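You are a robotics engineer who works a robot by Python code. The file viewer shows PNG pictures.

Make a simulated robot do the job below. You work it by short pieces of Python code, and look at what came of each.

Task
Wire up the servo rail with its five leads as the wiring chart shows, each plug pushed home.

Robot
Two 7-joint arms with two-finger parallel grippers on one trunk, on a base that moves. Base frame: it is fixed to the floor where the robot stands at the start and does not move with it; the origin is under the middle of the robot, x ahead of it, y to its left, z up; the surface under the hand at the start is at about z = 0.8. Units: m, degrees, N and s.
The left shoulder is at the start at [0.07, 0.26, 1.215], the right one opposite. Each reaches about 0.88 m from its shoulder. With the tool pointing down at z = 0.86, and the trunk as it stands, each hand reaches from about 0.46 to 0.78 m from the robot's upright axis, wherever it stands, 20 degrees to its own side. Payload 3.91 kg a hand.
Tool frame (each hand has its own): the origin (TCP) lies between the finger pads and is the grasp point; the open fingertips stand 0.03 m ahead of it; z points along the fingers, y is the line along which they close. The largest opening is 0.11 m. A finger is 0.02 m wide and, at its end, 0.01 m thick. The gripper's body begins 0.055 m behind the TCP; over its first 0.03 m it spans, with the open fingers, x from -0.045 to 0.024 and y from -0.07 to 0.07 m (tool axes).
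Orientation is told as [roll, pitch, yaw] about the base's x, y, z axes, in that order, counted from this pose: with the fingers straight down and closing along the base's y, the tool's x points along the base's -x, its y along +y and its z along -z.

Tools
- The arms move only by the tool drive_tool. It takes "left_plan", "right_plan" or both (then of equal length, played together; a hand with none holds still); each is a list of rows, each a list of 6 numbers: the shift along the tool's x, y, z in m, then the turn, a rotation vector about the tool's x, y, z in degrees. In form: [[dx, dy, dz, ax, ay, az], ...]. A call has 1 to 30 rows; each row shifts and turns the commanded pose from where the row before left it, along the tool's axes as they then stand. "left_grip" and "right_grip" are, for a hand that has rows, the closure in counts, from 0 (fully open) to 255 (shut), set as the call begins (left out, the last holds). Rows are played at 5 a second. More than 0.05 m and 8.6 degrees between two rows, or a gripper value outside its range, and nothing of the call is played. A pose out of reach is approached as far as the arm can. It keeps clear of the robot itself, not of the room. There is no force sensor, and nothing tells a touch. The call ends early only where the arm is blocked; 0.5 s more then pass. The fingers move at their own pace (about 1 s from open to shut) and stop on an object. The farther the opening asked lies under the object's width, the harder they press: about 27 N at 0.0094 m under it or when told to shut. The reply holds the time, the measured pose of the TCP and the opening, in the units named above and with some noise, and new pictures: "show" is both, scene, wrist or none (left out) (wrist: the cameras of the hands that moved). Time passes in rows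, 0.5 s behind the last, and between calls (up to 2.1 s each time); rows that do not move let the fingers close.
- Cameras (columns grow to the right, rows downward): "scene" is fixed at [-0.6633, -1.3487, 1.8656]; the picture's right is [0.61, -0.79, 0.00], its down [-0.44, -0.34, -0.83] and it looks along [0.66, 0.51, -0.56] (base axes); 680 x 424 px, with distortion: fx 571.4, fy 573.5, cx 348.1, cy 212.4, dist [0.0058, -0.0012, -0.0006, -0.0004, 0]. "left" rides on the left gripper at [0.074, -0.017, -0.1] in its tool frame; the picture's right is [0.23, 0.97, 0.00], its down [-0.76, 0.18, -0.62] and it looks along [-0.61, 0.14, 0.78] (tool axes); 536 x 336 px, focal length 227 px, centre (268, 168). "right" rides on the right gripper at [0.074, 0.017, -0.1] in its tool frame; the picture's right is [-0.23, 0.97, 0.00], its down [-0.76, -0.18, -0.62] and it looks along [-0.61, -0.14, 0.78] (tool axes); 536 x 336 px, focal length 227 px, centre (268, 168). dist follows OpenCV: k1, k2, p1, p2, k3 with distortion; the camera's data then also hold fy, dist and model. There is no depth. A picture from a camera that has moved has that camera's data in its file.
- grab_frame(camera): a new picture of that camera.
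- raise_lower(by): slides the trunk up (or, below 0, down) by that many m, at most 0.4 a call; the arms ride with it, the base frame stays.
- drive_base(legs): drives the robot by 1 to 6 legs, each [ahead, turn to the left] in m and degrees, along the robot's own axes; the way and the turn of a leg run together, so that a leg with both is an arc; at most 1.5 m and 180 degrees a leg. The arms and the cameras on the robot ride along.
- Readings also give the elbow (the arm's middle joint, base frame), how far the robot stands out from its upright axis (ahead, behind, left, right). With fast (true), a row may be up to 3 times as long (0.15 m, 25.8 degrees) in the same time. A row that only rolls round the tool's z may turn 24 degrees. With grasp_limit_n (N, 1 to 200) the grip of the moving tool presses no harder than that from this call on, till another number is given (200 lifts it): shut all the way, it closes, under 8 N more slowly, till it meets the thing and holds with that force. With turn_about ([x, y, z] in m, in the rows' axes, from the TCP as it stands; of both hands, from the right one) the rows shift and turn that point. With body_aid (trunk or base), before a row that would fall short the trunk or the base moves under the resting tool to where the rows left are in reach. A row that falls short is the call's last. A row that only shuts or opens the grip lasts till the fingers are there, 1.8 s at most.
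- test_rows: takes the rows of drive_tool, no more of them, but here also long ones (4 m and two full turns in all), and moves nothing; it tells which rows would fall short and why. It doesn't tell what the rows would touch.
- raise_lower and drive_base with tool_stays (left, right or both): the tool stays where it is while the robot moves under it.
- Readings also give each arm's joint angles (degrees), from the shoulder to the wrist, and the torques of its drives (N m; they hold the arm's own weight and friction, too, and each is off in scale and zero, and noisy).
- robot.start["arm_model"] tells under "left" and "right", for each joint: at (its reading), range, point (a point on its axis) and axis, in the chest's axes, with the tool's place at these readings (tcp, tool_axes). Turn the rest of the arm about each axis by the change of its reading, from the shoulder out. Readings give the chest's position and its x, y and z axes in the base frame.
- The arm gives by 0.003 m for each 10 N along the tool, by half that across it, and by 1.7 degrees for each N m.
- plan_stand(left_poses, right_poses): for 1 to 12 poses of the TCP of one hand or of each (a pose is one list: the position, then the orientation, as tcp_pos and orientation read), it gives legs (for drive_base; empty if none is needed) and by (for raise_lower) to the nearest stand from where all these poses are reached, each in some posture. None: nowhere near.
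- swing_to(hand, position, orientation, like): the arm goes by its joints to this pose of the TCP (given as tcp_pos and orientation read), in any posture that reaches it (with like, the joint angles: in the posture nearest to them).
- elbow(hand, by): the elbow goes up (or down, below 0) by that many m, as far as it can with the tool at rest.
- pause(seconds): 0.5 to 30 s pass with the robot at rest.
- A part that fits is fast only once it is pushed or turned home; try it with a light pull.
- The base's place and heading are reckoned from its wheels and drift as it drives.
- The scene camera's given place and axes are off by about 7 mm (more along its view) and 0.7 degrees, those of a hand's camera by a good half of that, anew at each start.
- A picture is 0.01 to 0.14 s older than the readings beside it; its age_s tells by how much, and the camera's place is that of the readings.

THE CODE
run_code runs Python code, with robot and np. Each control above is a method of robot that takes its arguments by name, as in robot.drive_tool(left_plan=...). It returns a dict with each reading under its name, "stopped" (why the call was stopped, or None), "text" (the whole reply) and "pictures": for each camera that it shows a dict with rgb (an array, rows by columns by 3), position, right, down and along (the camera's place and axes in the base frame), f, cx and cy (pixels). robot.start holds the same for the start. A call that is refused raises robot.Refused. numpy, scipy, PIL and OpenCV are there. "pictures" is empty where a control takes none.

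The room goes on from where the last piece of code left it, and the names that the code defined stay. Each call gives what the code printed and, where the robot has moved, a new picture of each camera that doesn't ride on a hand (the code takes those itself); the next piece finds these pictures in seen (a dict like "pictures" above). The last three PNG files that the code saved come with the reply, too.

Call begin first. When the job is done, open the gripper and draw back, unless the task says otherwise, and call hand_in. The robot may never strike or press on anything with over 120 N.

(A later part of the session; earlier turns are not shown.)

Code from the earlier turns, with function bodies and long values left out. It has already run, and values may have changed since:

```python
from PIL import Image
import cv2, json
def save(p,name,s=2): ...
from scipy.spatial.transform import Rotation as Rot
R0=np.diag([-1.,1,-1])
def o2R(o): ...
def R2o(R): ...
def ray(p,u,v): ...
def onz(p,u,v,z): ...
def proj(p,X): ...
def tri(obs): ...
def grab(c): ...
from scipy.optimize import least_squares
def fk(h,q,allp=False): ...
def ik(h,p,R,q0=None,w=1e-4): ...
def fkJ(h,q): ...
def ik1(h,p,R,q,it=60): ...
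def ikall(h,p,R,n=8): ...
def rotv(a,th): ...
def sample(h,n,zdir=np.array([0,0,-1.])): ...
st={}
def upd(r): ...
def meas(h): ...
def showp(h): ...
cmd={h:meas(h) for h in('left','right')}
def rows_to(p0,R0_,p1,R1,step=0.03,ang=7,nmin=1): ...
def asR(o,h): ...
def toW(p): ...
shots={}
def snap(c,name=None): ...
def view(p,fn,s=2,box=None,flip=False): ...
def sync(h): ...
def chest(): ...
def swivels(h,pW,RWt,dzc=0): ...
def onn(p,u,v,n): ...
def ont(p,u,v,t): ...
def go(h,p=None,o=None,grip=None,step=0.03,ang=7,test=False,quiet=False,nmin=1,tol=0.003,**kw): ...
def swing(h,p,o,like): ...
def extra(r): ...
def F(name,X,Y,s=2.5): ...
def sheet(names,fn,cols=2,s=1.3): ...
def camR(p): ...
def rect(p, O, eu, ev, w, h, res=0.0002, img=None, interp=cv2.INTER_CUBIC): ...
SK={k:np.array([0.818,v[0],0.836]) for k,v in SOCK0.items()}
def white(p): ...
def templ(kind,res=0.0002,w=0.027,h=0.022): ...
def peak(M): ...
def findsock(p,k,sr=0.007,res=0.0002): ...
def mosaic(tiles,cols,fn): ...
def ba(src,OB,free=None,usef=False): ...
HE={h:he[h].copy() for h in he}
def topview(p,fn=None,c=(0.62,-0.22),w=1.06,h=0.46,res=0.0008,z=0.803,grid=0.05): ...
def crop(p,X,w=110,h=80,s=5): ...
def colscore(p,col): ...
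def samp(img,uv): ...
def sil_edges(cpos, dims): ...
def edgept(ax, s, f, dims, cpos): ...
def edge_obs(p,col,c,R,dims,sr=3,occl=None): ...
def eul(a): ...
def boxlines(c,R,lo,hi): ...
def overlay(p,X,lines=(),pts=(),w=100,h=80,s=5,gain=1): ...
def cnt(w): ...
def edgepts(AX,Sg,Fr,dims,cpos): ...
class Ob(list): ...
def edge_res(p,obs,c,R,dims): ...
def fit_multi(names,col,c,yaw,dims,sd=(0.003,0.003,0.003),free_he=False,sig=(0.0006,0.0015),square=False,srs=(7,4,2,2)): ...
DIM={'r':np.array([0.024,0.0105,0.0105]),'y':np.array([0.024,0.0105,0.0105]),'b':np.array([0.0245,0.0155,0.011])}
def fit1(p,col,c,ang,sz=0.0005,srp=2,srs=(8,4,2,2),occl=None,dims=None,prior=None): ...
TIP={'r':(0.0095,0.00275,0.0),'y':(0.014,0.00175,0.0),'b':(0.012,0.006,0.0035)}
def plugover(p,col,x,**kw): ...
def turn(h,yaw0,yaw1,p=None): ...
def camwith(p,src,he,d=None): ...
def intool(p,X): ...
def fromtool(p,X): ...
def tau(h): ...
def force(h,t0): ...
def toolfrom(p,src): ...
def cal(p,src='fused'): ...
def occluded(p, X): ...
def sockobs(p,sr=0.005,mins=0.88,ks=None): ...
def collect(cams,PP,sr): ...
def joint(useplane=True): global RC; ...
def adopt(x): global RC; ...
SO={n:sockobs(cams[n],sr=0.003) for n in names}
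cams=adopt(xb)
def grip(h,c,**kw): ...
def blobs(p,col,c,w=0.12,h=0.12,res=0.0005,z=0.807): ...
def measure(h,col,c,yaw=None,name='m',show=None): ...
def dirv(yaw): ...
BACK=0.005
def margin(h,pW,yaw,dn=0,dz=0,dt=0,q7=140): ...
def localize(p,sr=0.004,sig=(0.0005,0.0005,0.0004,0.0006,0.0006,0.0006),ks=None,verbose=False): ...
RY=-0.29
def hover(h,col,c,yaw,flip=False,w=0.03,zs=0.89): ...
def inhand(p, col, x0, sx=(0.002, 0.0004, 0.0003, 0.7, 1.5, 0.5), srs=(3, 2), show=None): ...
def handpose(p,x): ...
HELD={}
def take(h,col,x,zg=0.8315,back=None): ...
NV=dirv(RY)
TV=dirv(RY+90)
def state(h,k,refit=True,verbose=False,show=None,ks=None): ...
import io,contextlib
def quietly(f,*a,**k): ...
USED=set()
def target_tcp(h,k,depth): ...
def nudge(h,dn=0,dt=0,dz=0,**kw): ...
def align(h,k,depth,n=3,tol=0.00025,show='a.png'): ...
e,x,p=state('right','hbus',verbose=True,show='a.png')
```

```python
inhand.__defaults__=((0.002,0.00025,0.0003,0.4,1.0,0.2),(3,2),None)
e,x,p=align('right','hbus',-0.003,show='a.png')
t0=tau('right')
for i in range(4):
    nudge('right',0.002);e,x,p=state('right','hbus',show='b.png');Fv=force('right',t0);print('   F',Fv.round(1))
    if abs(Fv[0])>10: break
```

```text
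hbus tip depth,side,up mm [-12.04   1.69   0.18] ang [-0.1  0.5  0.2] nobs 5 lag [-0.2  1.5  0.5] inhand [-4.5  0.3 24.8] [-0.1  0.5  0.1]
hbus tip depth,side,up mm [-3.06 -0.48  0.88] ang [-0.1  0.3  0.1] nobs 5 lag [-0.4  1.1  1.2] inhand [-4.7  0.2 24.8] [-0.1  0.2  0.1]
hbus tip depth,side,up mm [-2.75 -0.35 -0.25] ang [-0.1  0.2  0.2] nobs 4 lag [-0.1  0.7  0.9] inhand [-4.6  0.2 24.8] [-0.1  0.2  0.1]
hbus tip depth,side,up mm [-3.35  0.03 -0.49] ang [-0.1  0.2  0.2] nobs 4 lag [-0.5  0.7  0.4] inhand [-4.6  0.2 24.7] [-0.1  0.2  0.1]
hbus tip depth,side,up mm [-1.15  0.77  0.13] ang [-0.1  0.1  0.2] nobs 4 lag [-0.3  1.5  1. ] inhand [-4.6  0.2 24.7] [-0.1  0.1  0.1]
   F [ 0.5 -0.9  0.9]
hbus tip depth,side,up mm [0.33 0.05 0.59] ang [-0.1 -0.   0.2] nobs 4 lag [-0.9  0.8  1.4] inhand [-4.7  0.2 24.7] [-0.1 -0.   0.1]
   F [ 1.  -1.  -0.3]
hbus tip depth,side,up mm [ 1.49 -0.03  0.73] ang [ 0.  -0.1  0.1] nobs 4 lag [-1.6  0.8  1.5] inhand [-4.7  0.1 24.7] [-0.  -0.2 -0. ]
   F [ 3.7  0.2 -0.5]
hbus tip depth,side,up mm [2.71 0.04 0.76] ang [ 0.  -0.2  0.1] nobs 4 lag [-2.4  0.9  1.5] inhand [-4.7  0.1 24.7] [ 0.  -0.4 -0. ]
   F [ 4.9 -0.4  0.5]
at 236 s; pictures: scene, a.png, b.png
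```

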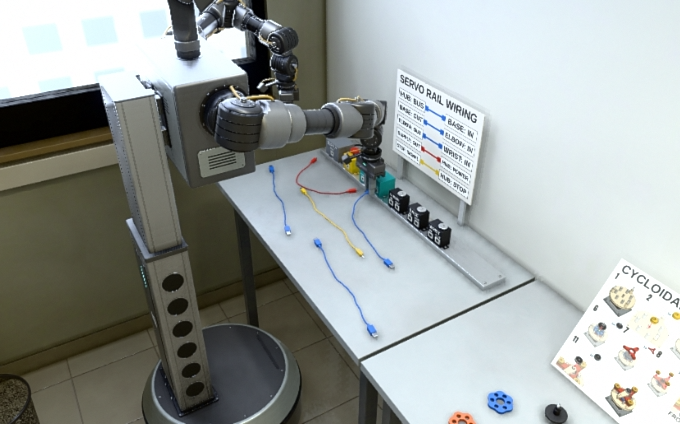

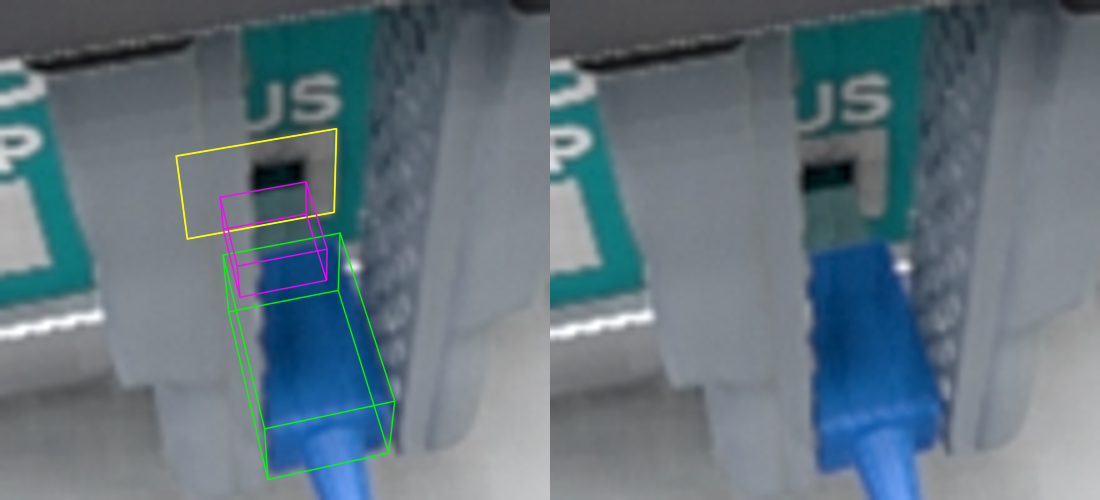

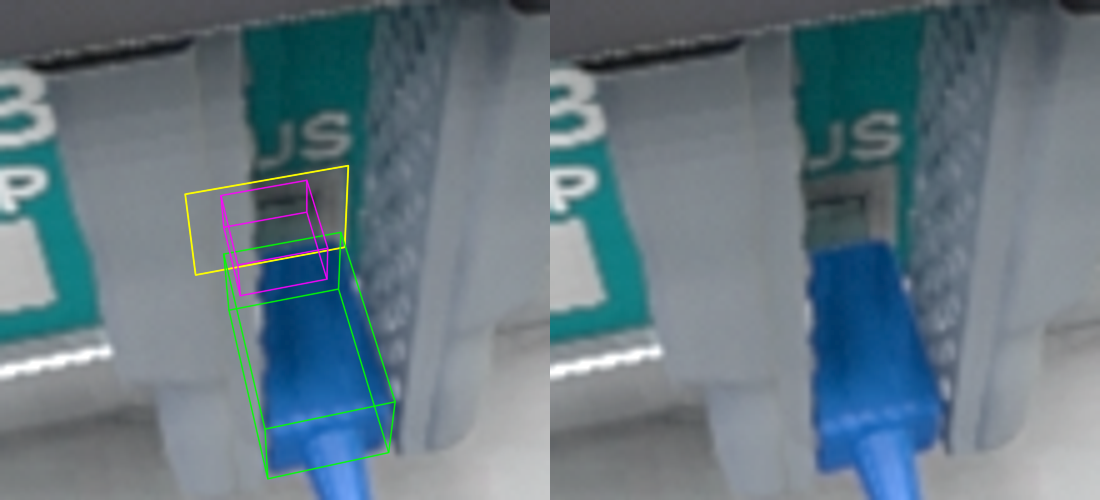

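```python
for i in range(9):
    nudge('right',0.002);e,x,p=state('right','hbus',show='b.png');Fv=force('right',t0);print('   F',Fv.round(1))
    if abs(Fv[0])>20: break
```

```text
hbus tip depth,side,up mm [ 4.82 -0.18  0.81] ang [ 0.  -0.3  0.1] nobs 4 lag [-2.4  0.7  1.5] inhand [-4.7  0.1 24.7] [ 0.  -0.3 -0.1]
   F [ 4.9 -0.1 -3.1]
hbus tip depth,side,up mm [ 5.76 -0.05  0.78] ang [-0.   0.2  0.1] nobs 4 lag [-3.3  0.8  1.7] inhand [-4.7  0.1 24.7] [-0.  -0.2 -0. ]
   F [ 7.6  0.5 -0.5]
hbus tip depth,side,up mm [6.56 0.08 0.84] ang [-0.   0.3  0.2] nobs 4 lag [-4.5  0.9  1.7] inhand [-4.8  0.1 24.7] [-0.1 -0.3  0. ]
   F [10.2  0.2 -0.4]
hbus tip depth,side,up mm [8.82 0.12 0.77] ang [-0.1  0.3  0.1] nobs 4 lag [-4.2  1.   1.7] inhand [-4.7  0.1 24.7] [-0.  -0.2  0. ]
   F [ 9.7  0.  -0.1]
hbus tip depth,side,up mm [11.24  0.13  0.73] ang [-0.1  0.4  0.1] nobs 4 lag [-3.8  1.   1.7] inhand [-4.7  0.1 24.7] [-0.  -0.1  0. ]
   F [10.9  0.9 -3.7]
hbus tip depth,side,up mm [11.39  0.17  0.73] ang [-0.1  0.5  0.1] nobs 4 lag [-5.5  1.1  1.8] inhand [-4.7  0.1 24.7] [-0.  -0.2  0. ]
   F [14.4  1.5 -3.6]
hbus tip depth,side,up mm [11.46  0.24  0.68] ang [-0.2  0.7  0.1] nobs 4 lag [-7.4  1.2  1.8] inhand [-4.7  0.1 24.7] [-0.1 -0.2  0. ]
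   F [18.1  1.9 -3.5]
Traceback (most recent call last):
  File "code46", line 3, in <module>
    nudge('right',0.002);e,x,p=state('right','hbus',show='b.png');Fv=force('right',t0);print('   F',Fv.round(1))
    ~~~~~^^^^^^^^^^^^^^^
  File "code44", line 23, in nudge
    def nudge(h,dn=0,dt=0,dz=0,**kw): go(h,cmd[h][0]+NV*dn+TV*dt+[0,0,dz],None,quiet=True,tol=0.02,**kw)
                                      ~~^^^^^^^^^^^^^^^^^^^^^^^^^^^^^^^^^^^^^^^^^^^^^^^^^^^^^^^^^^^^^^^^
  File "code13", line 21, in go
    if np.linalg.norm(e)>0.008: sync(h);raise RuntimeError('far off')
                                        ^^^^^^^^^^^^^^^^^^^^^^^^^^^^^
RuntimeError: far off
at 240 s; pictures: scene, b.png
```

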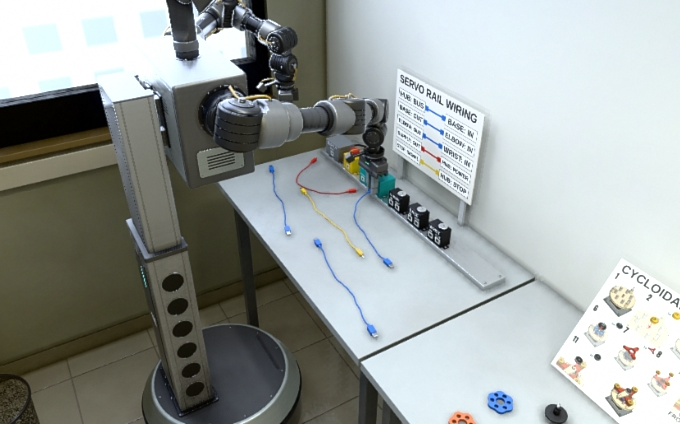

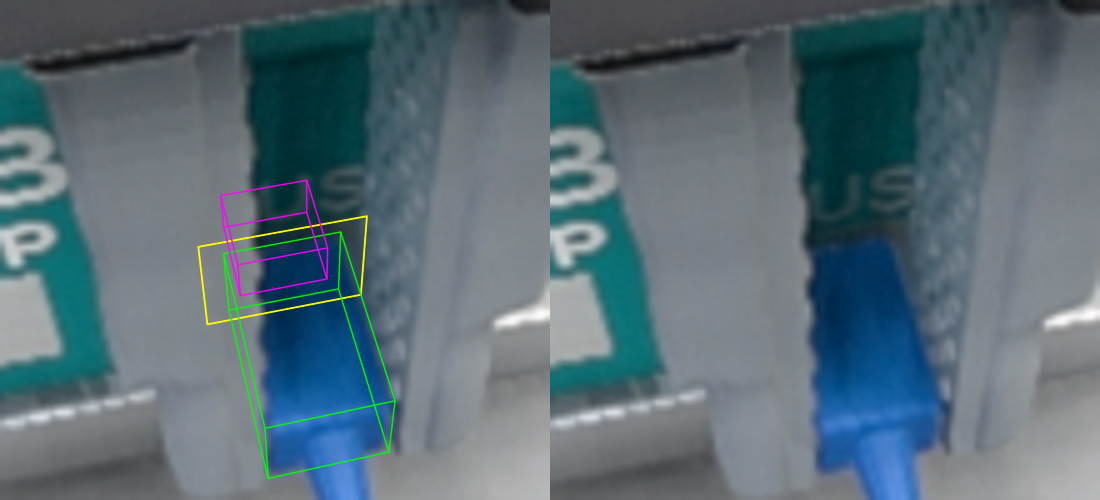

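```python
cmd['right']=(p['cmd'][0]+NV*0.002,p['cmd'][1])
def go(h,p=None,o=None,grip=None,step=0.03,ang=7,test=False,quiet=False,nmin=1,tol=0.003,**kw):
    p=cmd[h][0] if p is None else np.array(p,float);R=asR(o,h)
    rows=rows_to(*cmd[h],p,R,step,ang,nmin)
    if test:
        out=robot.test_rows(**{h+'_plan':rows_to(*cmd[h],p,R,0.05,8.5)[:30]});ok='every row is in reach' in out['text']
        if not ok: print(out['text'])
        return ok
    for i in range(0,len(rows),30):
        a={h+'_plan':rows[i:i+30]}
        if grip is not None: a[h+'_grip']=int(grip)
        r=upd(robot.drive_tool(**a,**kw));ex=extra(r)
        if ex: print(ex)
        if r.get('stopped') or any('short' in l for l in ex):
            sync(h);showp(h);raise RuntimeError('move ended early')
    cmd[h]=(p,R)
    pm,Rm=meas(h);e=pm-p;er=np.degrees(Rot.from_matrix(Rm@R.T).as_rotvec())
    if not quiet or np.linalg.norm(e)>tol: print(h,'at',pm,R2o(Rm).round(1),'err mm',(e*1000).round(1),er.round(1),'w',st[h+'_gripper_width'],'q',np.round(st[h+'_joint angles']).astype(int))
    if np.linalg.norm(e)>max(0.008,tol): raise RuntimeError('far off')
    return True
e,x,p=state('right','hbus');print('   F',force('right',t0).round(1))
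for d in(-0.005,-0.004,-0.0015):
    nudge('right',d);e,x,p=state('right','hbus');print('   F',force('right',t0).round(1))
```

```text
hbus tip depth,side,up mm [11.48  0.23  0.69] ang [-0.1  1.1  0.1] nobs 3 lag [-9.2  1.2  2.1] inhand [-4.7  0.1 24.7] [-0.  -0.1 -0. ]
   F [23.   2.6 -4.1]
hbus tip depth,side,up mm [11.42  0.19  0.82] ang [-0.1  0.6  0.1] nobs 4 lag [-4.5  1.1  1.9] inhand [-4.7  0.1 24.7] [-0.  -0.2 -0. ]
   F [13.9  0.7 -3.8]
hbus tip depth,side,up mm [11.41  0.25  0.8 ] ang [-0.1  0.1  0. ] nobs 4 lag [-0.7  1.2  1.6] inhand [-4.7  0.1 24.7] [-0.  -0.2 -0. ]
   F [ 6.2 -0.2 -2.1]
hbus tip depth,side,up mm [11.34  0.19  0.84] ang [-0.  -0.2  0. ] nobs 4 lag [0.6 1.1 1.5] inhand [-4.7  0.1 24.7] [-0.  -0.2 -0. ]
   F [ 1.   0.7 -3.5]
at 241 s; pictures: scene
```

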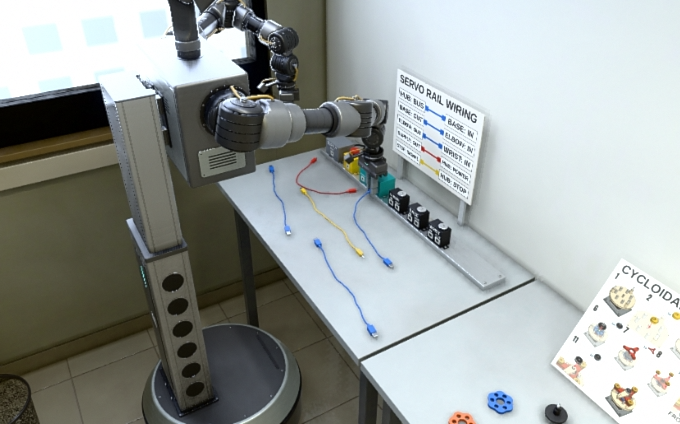

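```python
for d in(-0.002,0.007,-0.005):
    nudge('right',d);e,x,p=state('right','hbus');print('   F',force('right',t0).round(1))
grip('right',cnt(0.022));USED.add('hbus')
nudge('right',-0.008,0,0.03,step=0.008)
def check(h,k,col,show='a.png',gain=1.3):
    p,d,ob=localize(snap(h,'c'),0.003,ks=[q for q in SK if q not in USED])
    c=SK[k]-NV*DIM[col][0]/2
    x,no,rms=fit1(p,col,c,[0,0,RY],sz=0.0001,srp=0.5,srs=(4,2,2),occl=occluded)
    e=x[:3]-c;print(k,'body gap mm %.2f side %.2f'%(-e@NV*1e3,e@TV*1e3),x[3:].round(1),no,round(rms,2),'nobs',len(ob))
    if show: Image.fromarray(overlay(p,c+NV*0.008,w=130,h=100,s=6,gain=gain)).save(show)
    return p
go('right',[0.80,-0.135,0.90],[0,0,10],grip=cnt(0.09),quiet=True)
check('right','hbus','b','a.png')
go('right',[0.80,-0.13,0.925],[0,20,60],quiet=True,test=True)
```

```text
hbus tip depth,side,up mm [11.31  0.28  0.83] ang [-0.1 -0.7 -0. ] nobs 4 lag [2.4 1.2 1.3] inhand [-4.7  0.1 24.7] [-0.  -0.2 -0. ]
   F [-2.8 -0.1 -2.1]
hbus tip depth,side,up mm [11.3   0.24  0.82] ang [-0.   0.2  0. ] nobs 4 lag [-4.2  1.2  1.7] inhand [-4.7  0.1 24.7] [-0.  -0.2 -0. ]
   F [ 7.9  1.  -1.4]
hbus tip depth,side,up mm [11.27  0.24  0.85] ang [-0.1 -0.3  0.1] nobs 4 lag [0.5 1.1 1.5] inhand [-4.7  0.1 24.7] [-0.  -0.2 -0. ]
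   F [-0.5 -0.8 -2. ]
right width 0.0218 
hbus body gap mm 0.55 side -0.01 [ 0.   0.  -0.3] 69 0.25 nobs 3
right hand would fall short: row 5, 6, 7 (row 5: joint 2, 3 at its end (1 is at the shoulder); short by 0.002 m and 3.0 degrees; the last pose is in reach with the trunk moved by 0.05 m; with body_aid the robot looks for a place from which the rows are in reach)
at 246 s; pictures: scene, a.png
```

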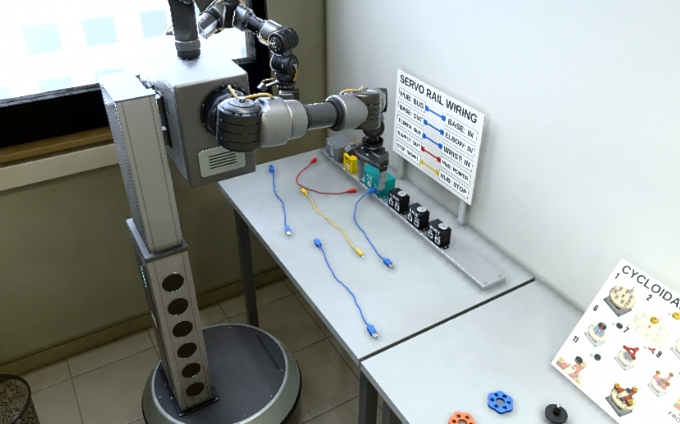

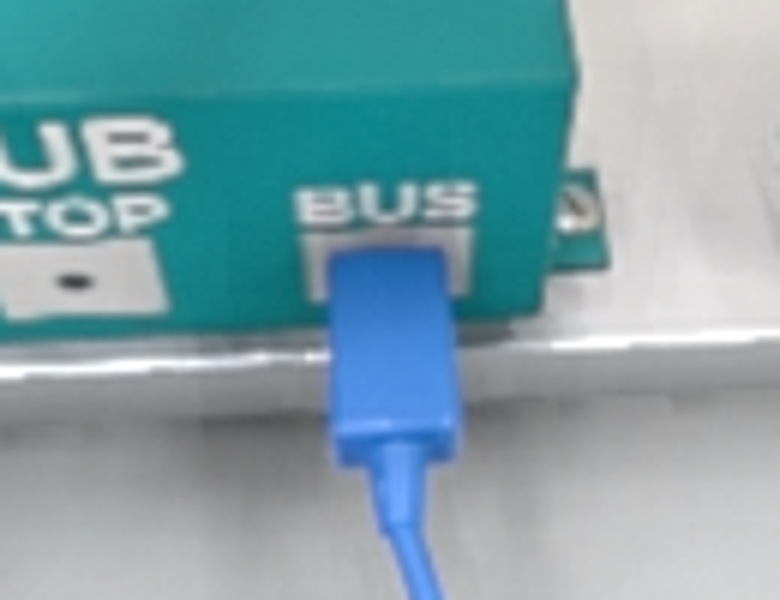

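```python
go('right',[0.76,-0.16,0.94],[0,0,10],quiet=True)
go('right',[0.69,-0.33,1.0],[0,0,15],quiet=True)
p=cal(snap('right'));topview(p,'b.png',c=(0.70,-0.3),w=0.6,h=0.3,res=0.0005)
b=blobs(p,'b',np.array([0.66,-0.45]),0.2,0.2);print(b)
```

```text
[(array([ 0.6559, -0.4441]), np.float64(-90.4000338245861))]
at 249 s; pictures: scene, b.png
```

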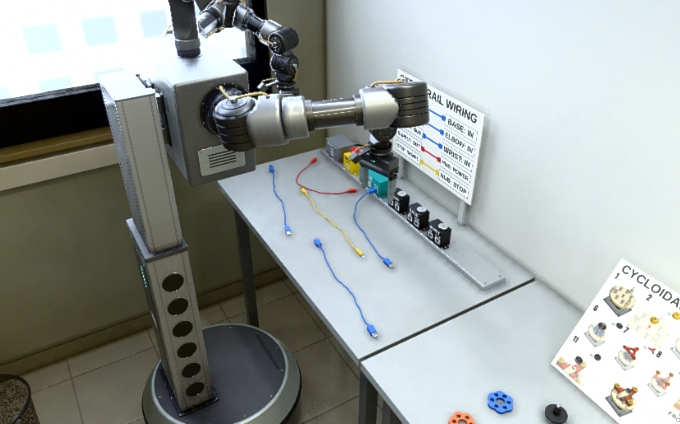

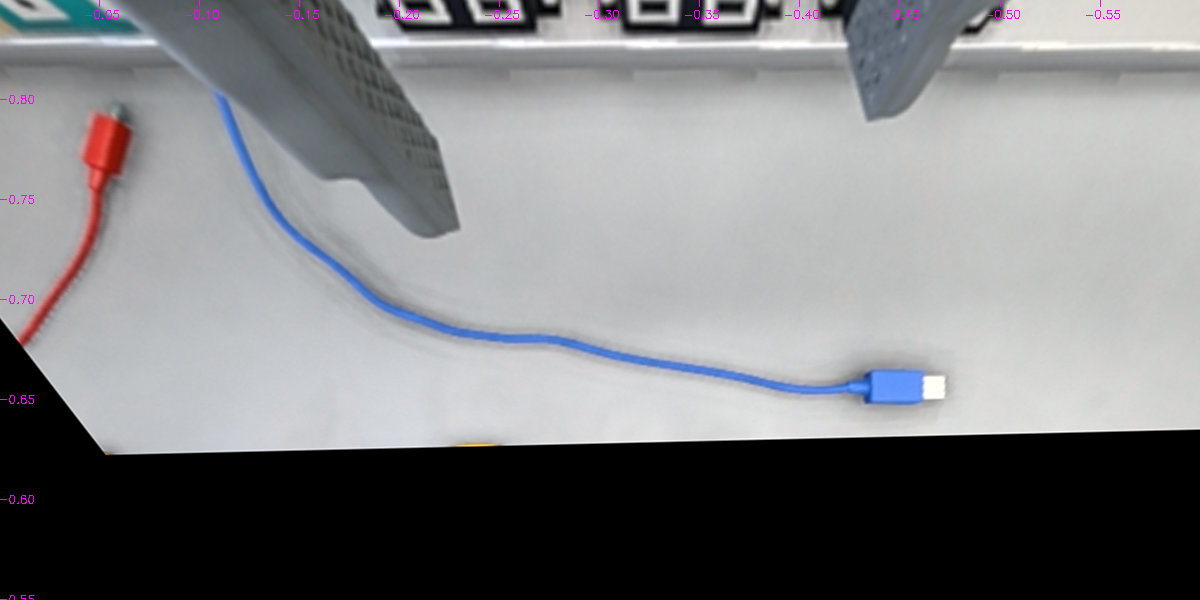

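```python
def take_flip(h,col,x,zg=0.8318):
    tp=np.r_[x[:2],zg]
    go(h,tp,[0,0,x[5]+180],step=0.01,quiet=True)
    grip(h,255);go(h,tp+[0,0,0.012],None,step=0.006,quiet=True)
def lay(h,c,toolyaw,via=None,w=0.03):
    if via is not None: go(h,np.r_[via[:2],0.845],[0,0,via[2]],step=0.012,ang=5,quiet=True)
    go(h,np.r_[c[:2],0.844],[0,0,toolyaw],step=0.012,ang=5,quiet=True)
    go(h,np.r_[c[:2],0.8328],None,step=0.006,quiet=True)
    grip(h,cnt(w))
    go(h,np.r_[c[:2],0.88],None,step=0.015,quiet=True)
    return cal(snap(h))
x,p=hover('right','b',b[0][0],b[0][1],flip=True)
take_flip('right','b',x)
p=lay('right',[0.755,-0.345],190,via=[0.70,-0.40,130])
b=blobs(p,'b',np.array([0.755,-0.345]));print(b)
go('right',[0.74,-0.345,0.90],[0,0,95],quiet=True,ang=8.5)
x,p=hover('right','b',b[0][0],b[0][1]);showp('right');view(p,'b.png',2,flip=True)
```

```text
plug [  0.6552  -0.4476   0.8064  -0.2369  -0.1246 -90.3142] 62 0.21 in tool [ 3.31  1.24 43.  ]
right width 0.015 
right width 0.0298 
[(array([ 0.7535, -0.3448]), np.float64(-22.51653312709046))]
plug [  0.7546  -0.3449   0.8061  -1.5253   1.1676 -22.5224] 69 0.17 in tool [-6.85 -0.11 43.43]
right [ 0.749  -0.3422  0.8494] [  0.    0.  -22.4] w 0.0298 q [73.7, 28.0, -98.7, 80.0, -71.3, -11.3, 163.3]
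at 270 s; pictures: scene, a.png, b.png
```

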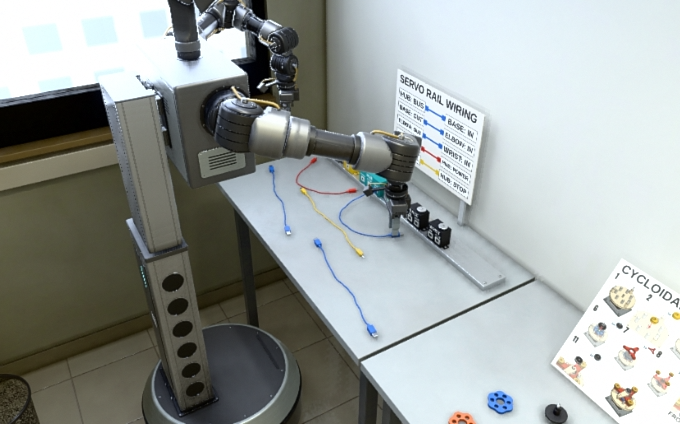

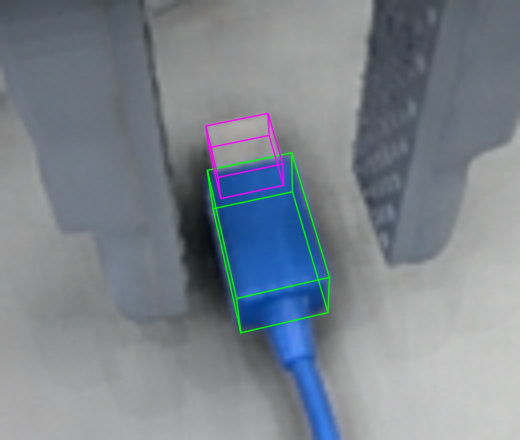

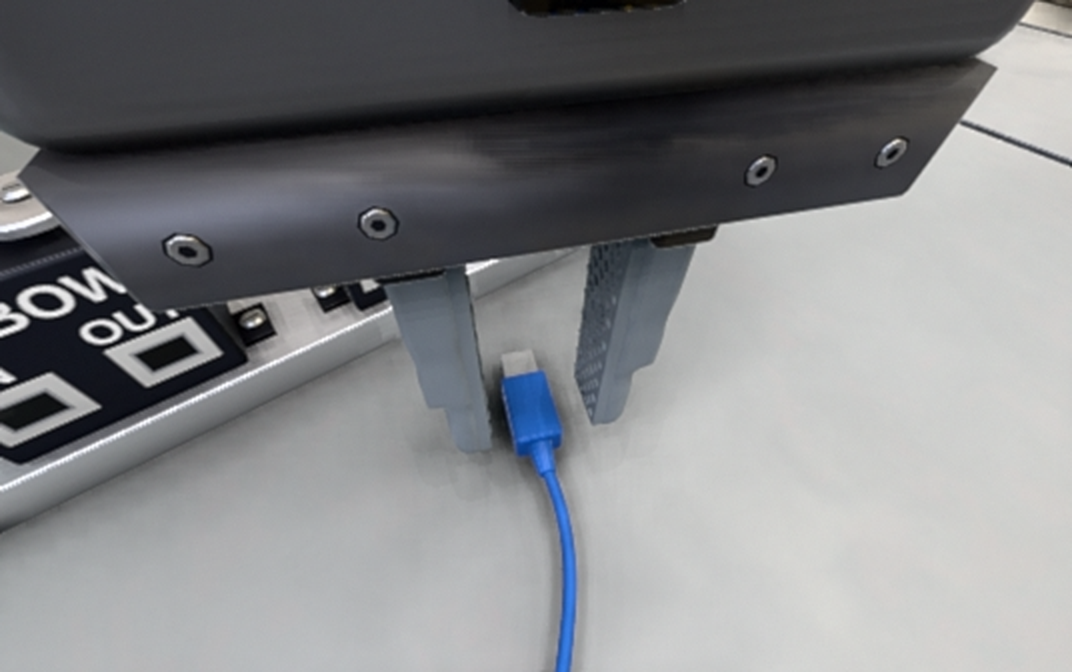

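```python
T0={}
def approach(h,k,via=None):
    if via is not None: go(h,via[:3],[0,0,via[3]],step=0.012,ang=5,quiet=True)
    go(h,target_tcp(h,k,-0.025),[0,0,RY],step=0.012,ang=5,quiet=True)
    go(h,target_tcp(h,k,-0.008),None,step=0.006,quiet=True)
    e,x,p=align(h,k,-0.003,n=4,tol=0.0004,show='b.png');T0[h]=tau(h);return e
def push(h,k,fmax=19,nmax=16,show='c.png',stop_depth=None):
    full=TIP[HELD[h]['col']][0]
    for i in range(nmax):
        nudge(h,0.002);e,x,p=state(h,k,show=show);Fv=force(h,T0[h]);print('   F',Fv.round(1))
        if e[0]<0.002 and Fv[0]>8: print('BLOCKED at the face');return False
        if stop_depth and e[0]>stop_depth: return True
        if Fv[0]>fmax: return e[0]>full-0.0015
    return False
take('right','b',x)
e=approach('right','bin')
if abs(e[1:]).max()<0.0007: ok=push('right','bin');print(ok)
```

```text
plug [  0.7543  -0.3444   0.8063   0.1482   0.8998 -21.5081] 69 0.23 in tool [-4.89  0.01 25.16]
 by size alone [-4.52  0.1  24.51]
 rel [0.14 0.87 0.86]
right width 0.0148 
inhand [-5.28  0.02 25.11] [-0.06  0.18  0.04] 35 0.15
inhand [-5.26  0.03 25.13] [-0.08  0.4   0.1 ] 35 0.2
bin tip depth,side,up mm [-8.1   1.44 -0.18] ang [-0.2  0.5  0.3] nobs 4 lag [-0.4  1.2  0. ] inhand [-5.6  0.1 25.1] [-0.1  0.3  0.1]
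bin tip depth,side,up mm [-2.64 -0.37 -0.36] ang [-0.2  0.2  0.2] nobs 4 lag [-0.1  1.  -0.5] inhand [-5.7  0.  25. ] [-0.2  0.   0. ]
bin tip depth,side,up mm [-1.02 -1.34 -0.48] ang [-0.2  0.   0.2] nobs 4 lag [-0.5  0.  -0.7] inhand [-5.7  0.  25. ] [-0.2 -0.1  0. ]
   F [0.1 0.1 0.3]
bin tip depth,side,up mm [ 0.94 -0.65  0.25] ang [-0.1  0.1  0.2] nobs 4 lag [-0.5  0.7  0. ] inhand [-5.7  0.1 25.1] [-0.1 -0.1 -0. ]
   F [ 1.9 -1.2 -1.1]
bin tip depth,side,up mm [ 2.05 -0.39  0.29] ang [-0.1  0.1  0.2] nobs 4 lag [-1.3  1.   0.1] inhand [-5.6 -0.  25.1] [-0.1 -0.2 -0.1]
   F [ 3.  -1.1 -0.2]
bin tip depth,side,up mm [ 2.93 -0.45  0.42] ang [-0.   0.   0.2] nobs 4 lag [-2.3  0.9  0.2] inhand [-5.6 -0.  25.1] [-0.1 -0.5 -0.1]
   F [ 4.2 -0.8 -0.2]
bin tip depth,side,up mm [ 5.1  -0.44  0.29] ang [-0.   0.1  0.2] nobs 4 lag [-2.2  1.   0.1] inhand [-5.7 -0.1 25.1] [-0.  -0.3 -0.1]
   F [ 2.7 -1.6  0.5]
bin tip depth,side,up mm [ 6.2  -0.31  0.29] ang [-0.1  0.2  0.1] nobs 4 lag [-3.1  1.2  0.2] inhand [-5.7 -0.  25.1] [-0.  -0.3 -0.1]
   F [ 5.7  0.1 -0.4]
bin tip depth,side,up mm [ 6.89 -0.41  0.37] ang [-0.1  0.4  0.2] nobs 4 lag [-4.3  1.   0.3] inhand [-5.6 -0.  25.1] [-0.1 -0.2 -0. ]
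   F [ 8.7 -0.9 -1. ]
bin tip depth,side,up mm [ 7.93 -0.26  0.09] ang [-0.2  0.9  0.3] nobs 4 lag [-5.2  1.1  0.3] inhand [-5.6  0.  25.1] [-0.1  0.1  0. ]
   F [11.5 -0.6 -1.3]
bin tip depth,side,up mm [11.13 -0.28  0.12] ang [-0.2  0.8  0.4] nobs 4 lag [-4.   1.   0.3] inhand [-5.6  0.  25.1] [-0.1  0.1  0. ]
   F [ 9.8 -1.3 -0.7]
bin tip depth,side,up mm [11.95 -0.41  0.14] ang [-0.1  0.9  0.3] nobs 4 lag [-5.1  0.9  0.4] inhand [-5.6 -0.  25.1] [-0.1  0.  -0. ]
   F [11.8 -1.2 -0.7]
bin tip depth,side,up mm [12.01 -0.37  0.13] ang [-0.1  1.   0.3] nobs 4 lag [-7.   1.   0.4] inhand [-5.6 -0.  25.1] [-0.1 -0.  -0. ]
   F [14.9 -2.  -0.7]
bin tip depth,side,up mm [12.04 -0.39  0.2 ] ang [-0.1  1.   0.4] nobs 4 lag [-8.9  0.9  0.5] inhand [-5.6  0.  25. ] [-0.1 -0.1  0. ]
   F [20.1 -2.  -3.7]
True
at 281 s; pictures: scene, a.png, b.png, c.png
```

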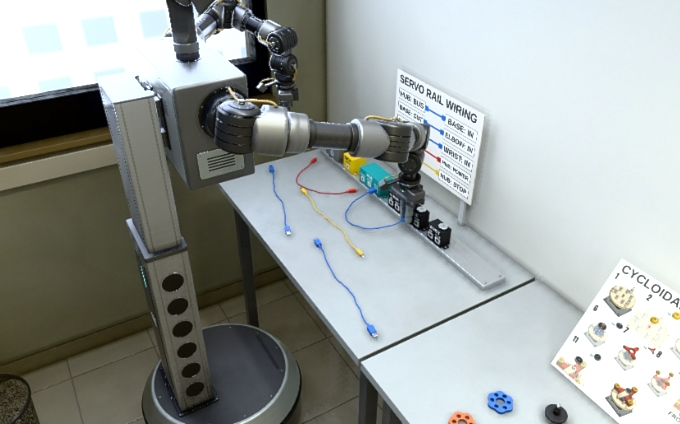

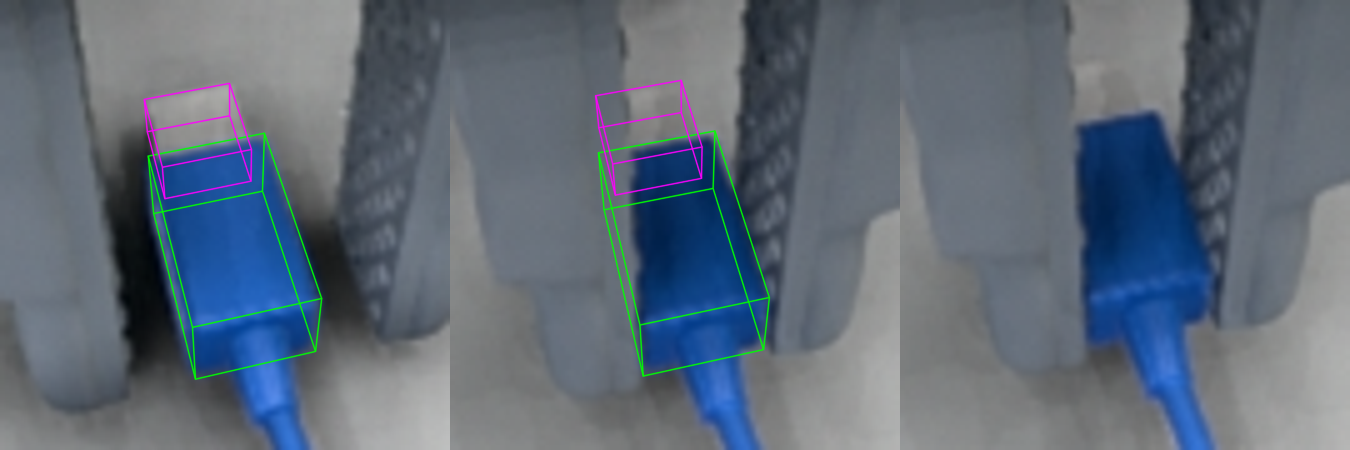

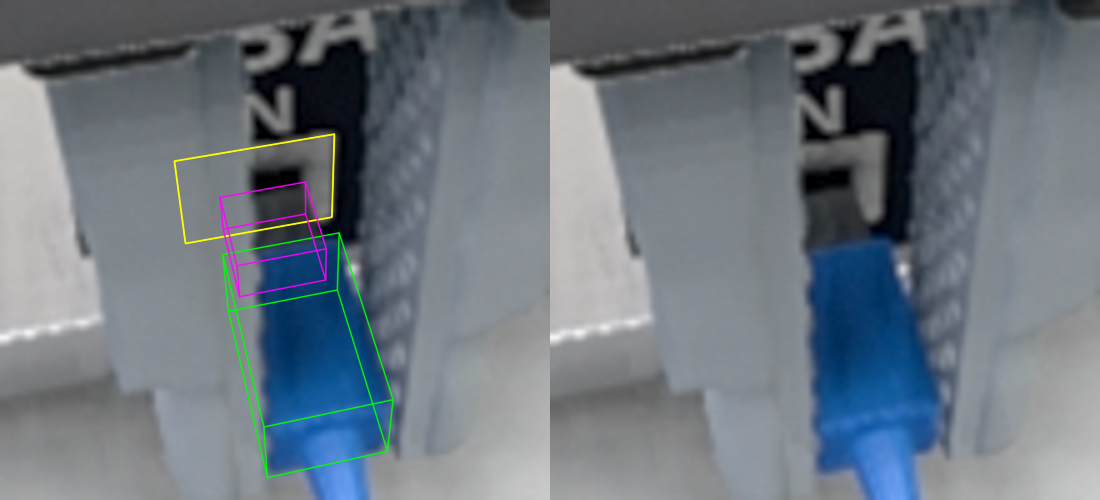

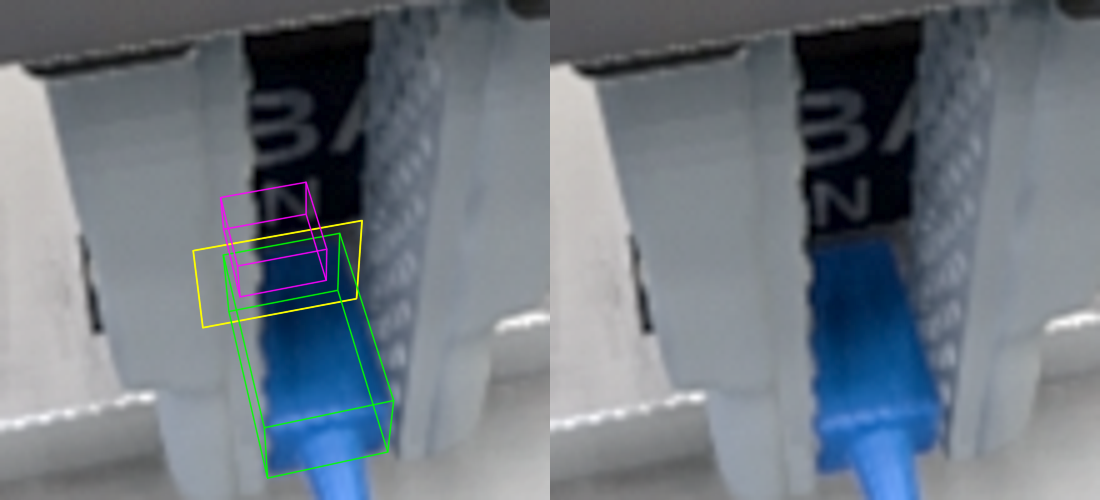

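```python
def finish(h,k,wopen=None,lag0=-0.0003):
    col=HELD[h]['col'];e,x,p=quietly(state,h,k);lag=(p['T'][0]-cmd[h][0])@NV;d0=e[0]
    nudge(h,lag-lag0,step=0.004);nudge(h,-0.002)
    e,x,p=state(h,k);print('   pull F',force(h,T0[h]).round(1),'moved out mm',round((d0-e[0])*1e3,2))
    nudge(h,0.009,step=0.003);e,x,p=state(h,k);print('   reseat F',force(h,T0[h]).round(1))
    nudge(h,-0.0065,step=0.004)
    grip(h,cnt(wopen or DIM[col][1]+0.006));USED.add(k)
    nudge(h,-0.004,0,0.03,step=0.008)
finish('right','bin')
go('right',[0.80,-0.33,0.90],[0,0,10],grip=cnt(0.09),quiet=True)
check('right','bin','b','a.png')
go('right',[0.79,-0.34,0.93],[0,0,50],quiet=True)
if go('right',[0.82,-0.335,0.93],[0,0,90],test=True):
    go('right',[0.82,-0.335,0.93],[0,0,90],quiet=True);p=check('right','bin','b','b.png',gain=1.6);view(p,'c.png',2,flip=True)
```

```text
bin tip depth,side,up mm [12.08 -0.38  0.18] ang [-0.1  0.1  0.2] nobs 4 lag [ 1.2  1.  -0. ] inhand [-5.7 -0.  25.1] [-0.1  0.  -0. ]
   pull F [-2.9 -1.3  1. ] moved out mm -0.0
bin tip depth,side,up mm [12.05 -0.32  0.03] ang [-0.1  0.9  0.3] nobs 4 lag [-7.4  1.   0.2] inhand [-5.6  0.  25.1] [-0.1  0.1 -0. ]
   reseat F [15.3 -2.1 -1.7]
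right width 0.0221 
bin body gap mm 0.29 side -0.16 [ 0.1  0.  -0.1] 69 0.3 nobs 3
bin body gap mm 0.18 side -0.22 [-0.5 -0.  -0.3] 73 0.24 nobs 0
at 291 s; pictures: scene, a.png, b.png, c.png
```

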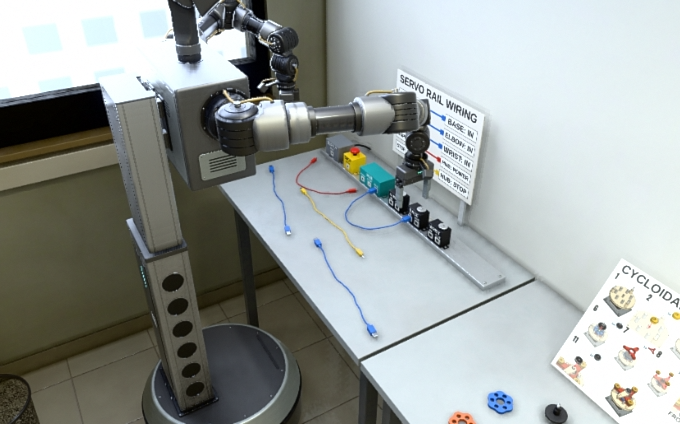

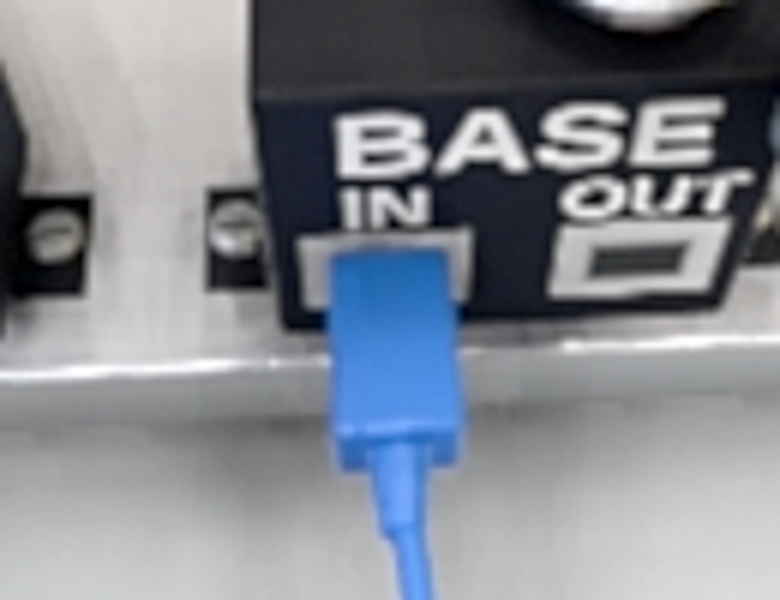

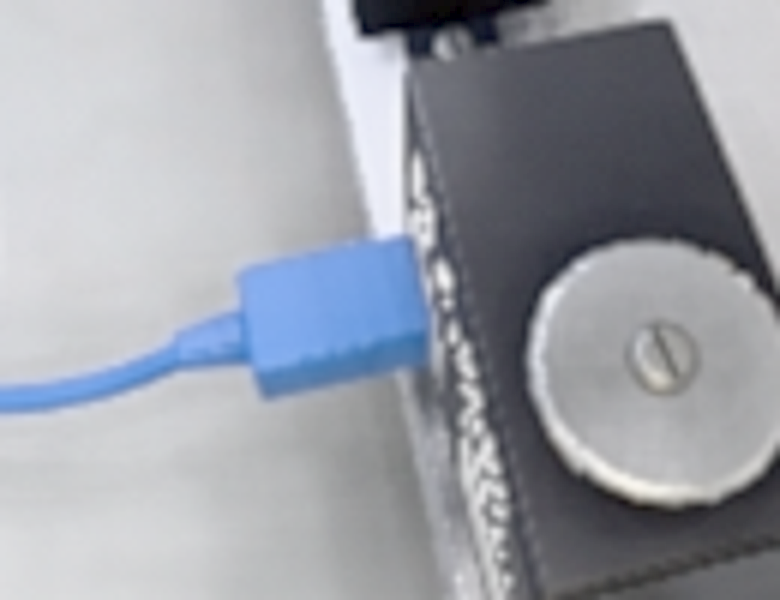

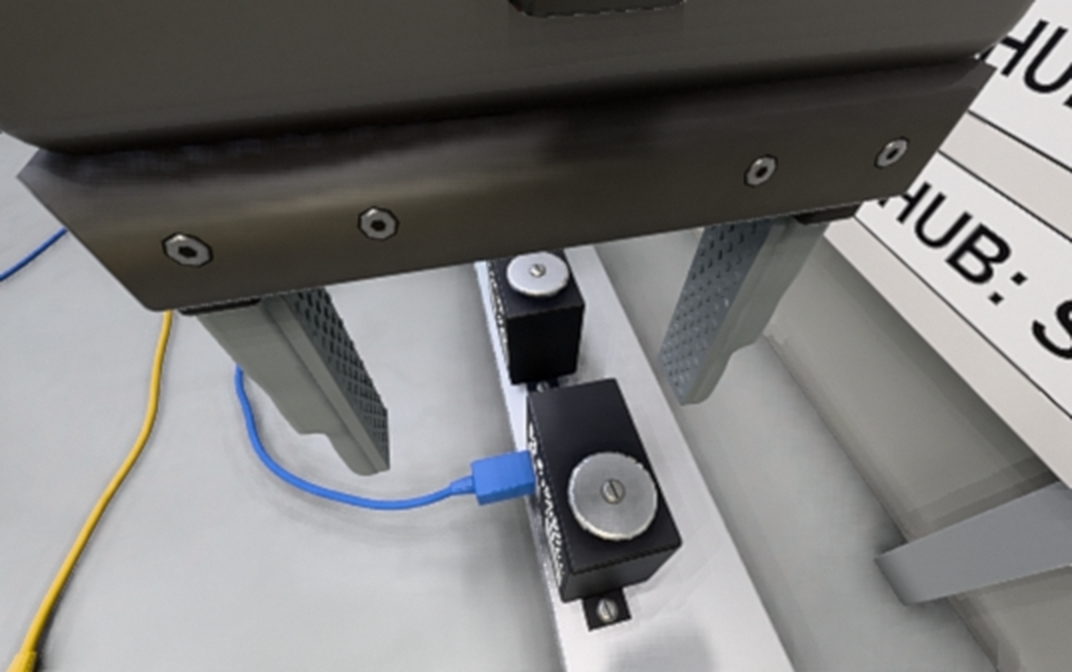

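```python
go('right',[0.72,-0.34,0.96],[0,0,90],quiet=True,grip=0)
go('right',[0.60,-0.40,1.05],[0,0,90],quiet=True)
p=cal(snap('right'));topview(p,'b.png',c=(0.60,-0.3),w=0.9,h=0.46,res=0.0007)
b=blobs(p,'b',np.array([0.52,-0.26]),0.2,0.2);print(b)
# label landmarks from the calibrated views
LAB={}
for k in SK:
    best=None
    O=SK[k]-[0.00013-SK[k][1]*0.0012,0.0006,0]+[0,0,0.014]
    for n,q in cams.items():
        v=O-q['position'];uv=proj(q,O)
        if len(SO[n])<2 or v@q['along']<0.05 or not(40<uv[0]<496 and 20<uv[1]<316) or any(occluded(q,O+[0,a*0.016,c*0.009]) for a in(-1,0,1) for c in(-1,1)): continue
        sc=v[0]/np.linalg.norm(v)**3
        if best is None or sc>best[0]: best=(sc,n)
    q=cams[best[1]];LAB[k]=rect(q,O,[0,-1,0],[0,0,-1],0.028,0.014,0.0002,img=q['rgb'].astype(np.float32).mean(2));print(k,best[1],end='; ')
Image.fromarray(np.hstack([np.clip(LAB[k],0,255).astype(np.uint8) for k in LAB])).save('a.png')
```

```text
[(array([ 0.5222, -0.2634]), np.float64(84.97994179079093))]
sup l2; stop l3; hpow l4; hstop l4; hbus r3; ein r2; eout r2; bin r1; bout r1; win t1; wout t4;
at 294 s; pictures: scene, b.png, a.png
```

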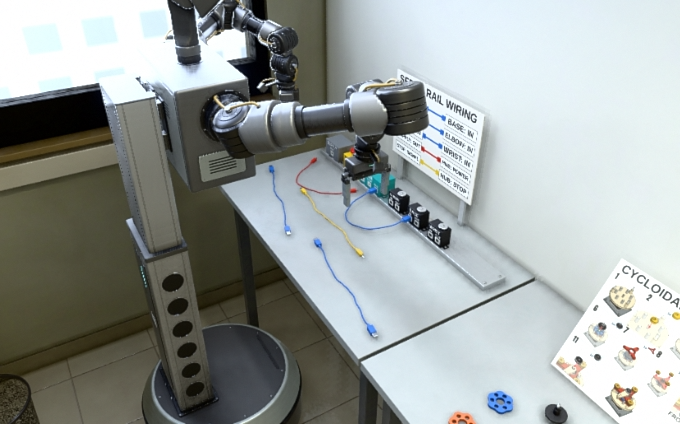

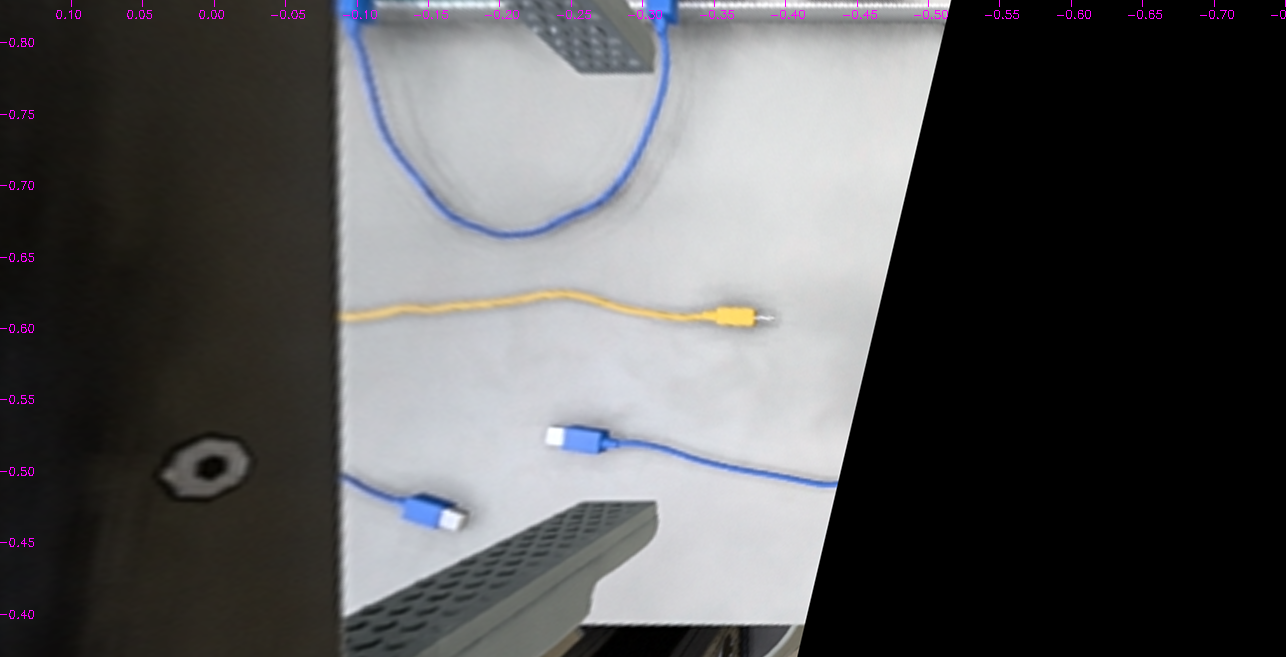

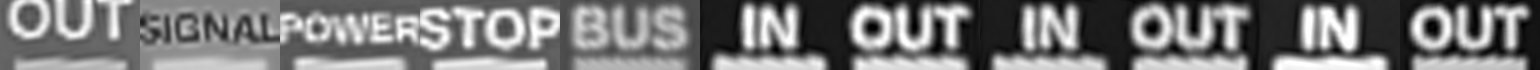

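```python
for k in LAB: SK0k=None
def labobs(p,sr=0.003,res=0.0002,skip=()):
    out=[];g=p['rgb'].astype(np.float32).mean(2)
    for k in LAB:
        if k in skip: continue
        O=SK[k]+[0,0,0.014];v=O-p['position'];d=np.linalg.norm(v);uv=proj(p,O)
        if d>0.27 or v[0]/d<0.3 or v@p['along']<0.05 or not(30<uv[0]<506 and 15<uv[1]<321) or any(occluded(p,O+[0,a*0.014,c*0.007]) for a in(-1,0,1) for c in(-1,1)): continue
        A=rect(p,O,[0,-1,0],[0,0,-1],0.028+2*sr,0.014+2*sr,res,img=g)
        i,j,s=peak(cv2.matchTemplate(A,cv2.GaussianBlur(LAB[k],(0,0),2),cv2.TM_CCOEFF_NORMED))
        if s>0.72: out.append(('L'+k,proj(p,O+np.array([0,-(i*res-sr),-(j*res-sr)])),s))
    return out
def LM(k): return SK[k[1:]]+[0,0,0.014] if k[0]=='L' else SK[k]
def localize(p,sr=0.004,sig=(0.0005,0.0005,0.0004,0.0006,0.0006,0.0006),ks=None,verbose=False):
    p=cal(p);ob=(sockobs(p,sr,ks=ks) if ks is None or len(ks) else [])+labobs(p,sr);sig=np.array(sig)
    if not ob: return p,None,ob
    w=np.repeat([0.25 if o[0][0]=='L' else 0.1 for o in ob],2)
    def f(d):
        q=camwith(p,'fused',HE[p['hand']],d)
        return np.r_[d/sig,np.ravel([(proj(q,LM(k))-uv) for k,uv,s in ob])/w]
    s=least_squares(f,np.zeros(6),x_scale=1e-3,loss='soft_l1',f_scale=2)
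    if verbose: print([(o[0],round(float(o[2]),2)) for o in ob],'d',(s.x[:3]*1e3).round(2),np.degrees(s.x[3:]).round(2),'res',(s.fun[6:]*w).round(2))
    return camwith(p,'fused',HE[p['hand']],s.x),s.x,ob
_=localize(shots['s'],0.003,ks=[q for q in SK if q not in USED],verbose=True)
if go('right',[0.522,-0.268,0.89],[0,0,85],test=True):
    x,p=hover('right','b',b[0][0],b[0][1]);showp('right')
    if go('right',[0.522,-0.268,0.8315],None,test=True): take('right','b',x)
```

```text
[('ein', 0.94), ('eout', 0.95), ('win', 0.94), ('wout', 0.95), ('Lein', 0.96), ('Leout', 0.95), ('Lwin', 0.98), ('Lwout', 0.94)] d [ 0.06  0.02 -0.09] [ 0.04 -0.   -0.07] res [-0.06  0.08 -0.   -0.01  0.02 -0.03  0.03 -0.05  0.36  0.09  0.09 -0.05 -0.12 -0.06 -0.24 -0.  ]
plug [ 0.5241 -0.261   0.8061  0.2192  0.727  81.9132] 69 0.16 in tool [-7.6  -1.65 43.08]
right [ 0.5217 -0.2678  0.8505] [-0.2  0.3 85.1] w 0.0298 q [76.9, 18.8, -122.4, 125.6, -66.1, -31.1, 108.4]
plug [ 0.5238 -0.2606  0.8066  0.2431 -0.0995 82.0217] 69 0.21 in tool [-5.35  0.02 25.2 ]
 by size alone [-4.5   0.23 23.81]
 rel [ 0.32 -0.28 -0.02]
right width 0.015 
inhand [-5.11 -0.24 25.04] [-0.18 -0.36  0.08] 35 0.25
inhand [-5.16 -0.16 25.08] [-0.14 -0.22  0.12] 35 0.22
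at 299 s; pictures: scene, a.png
```

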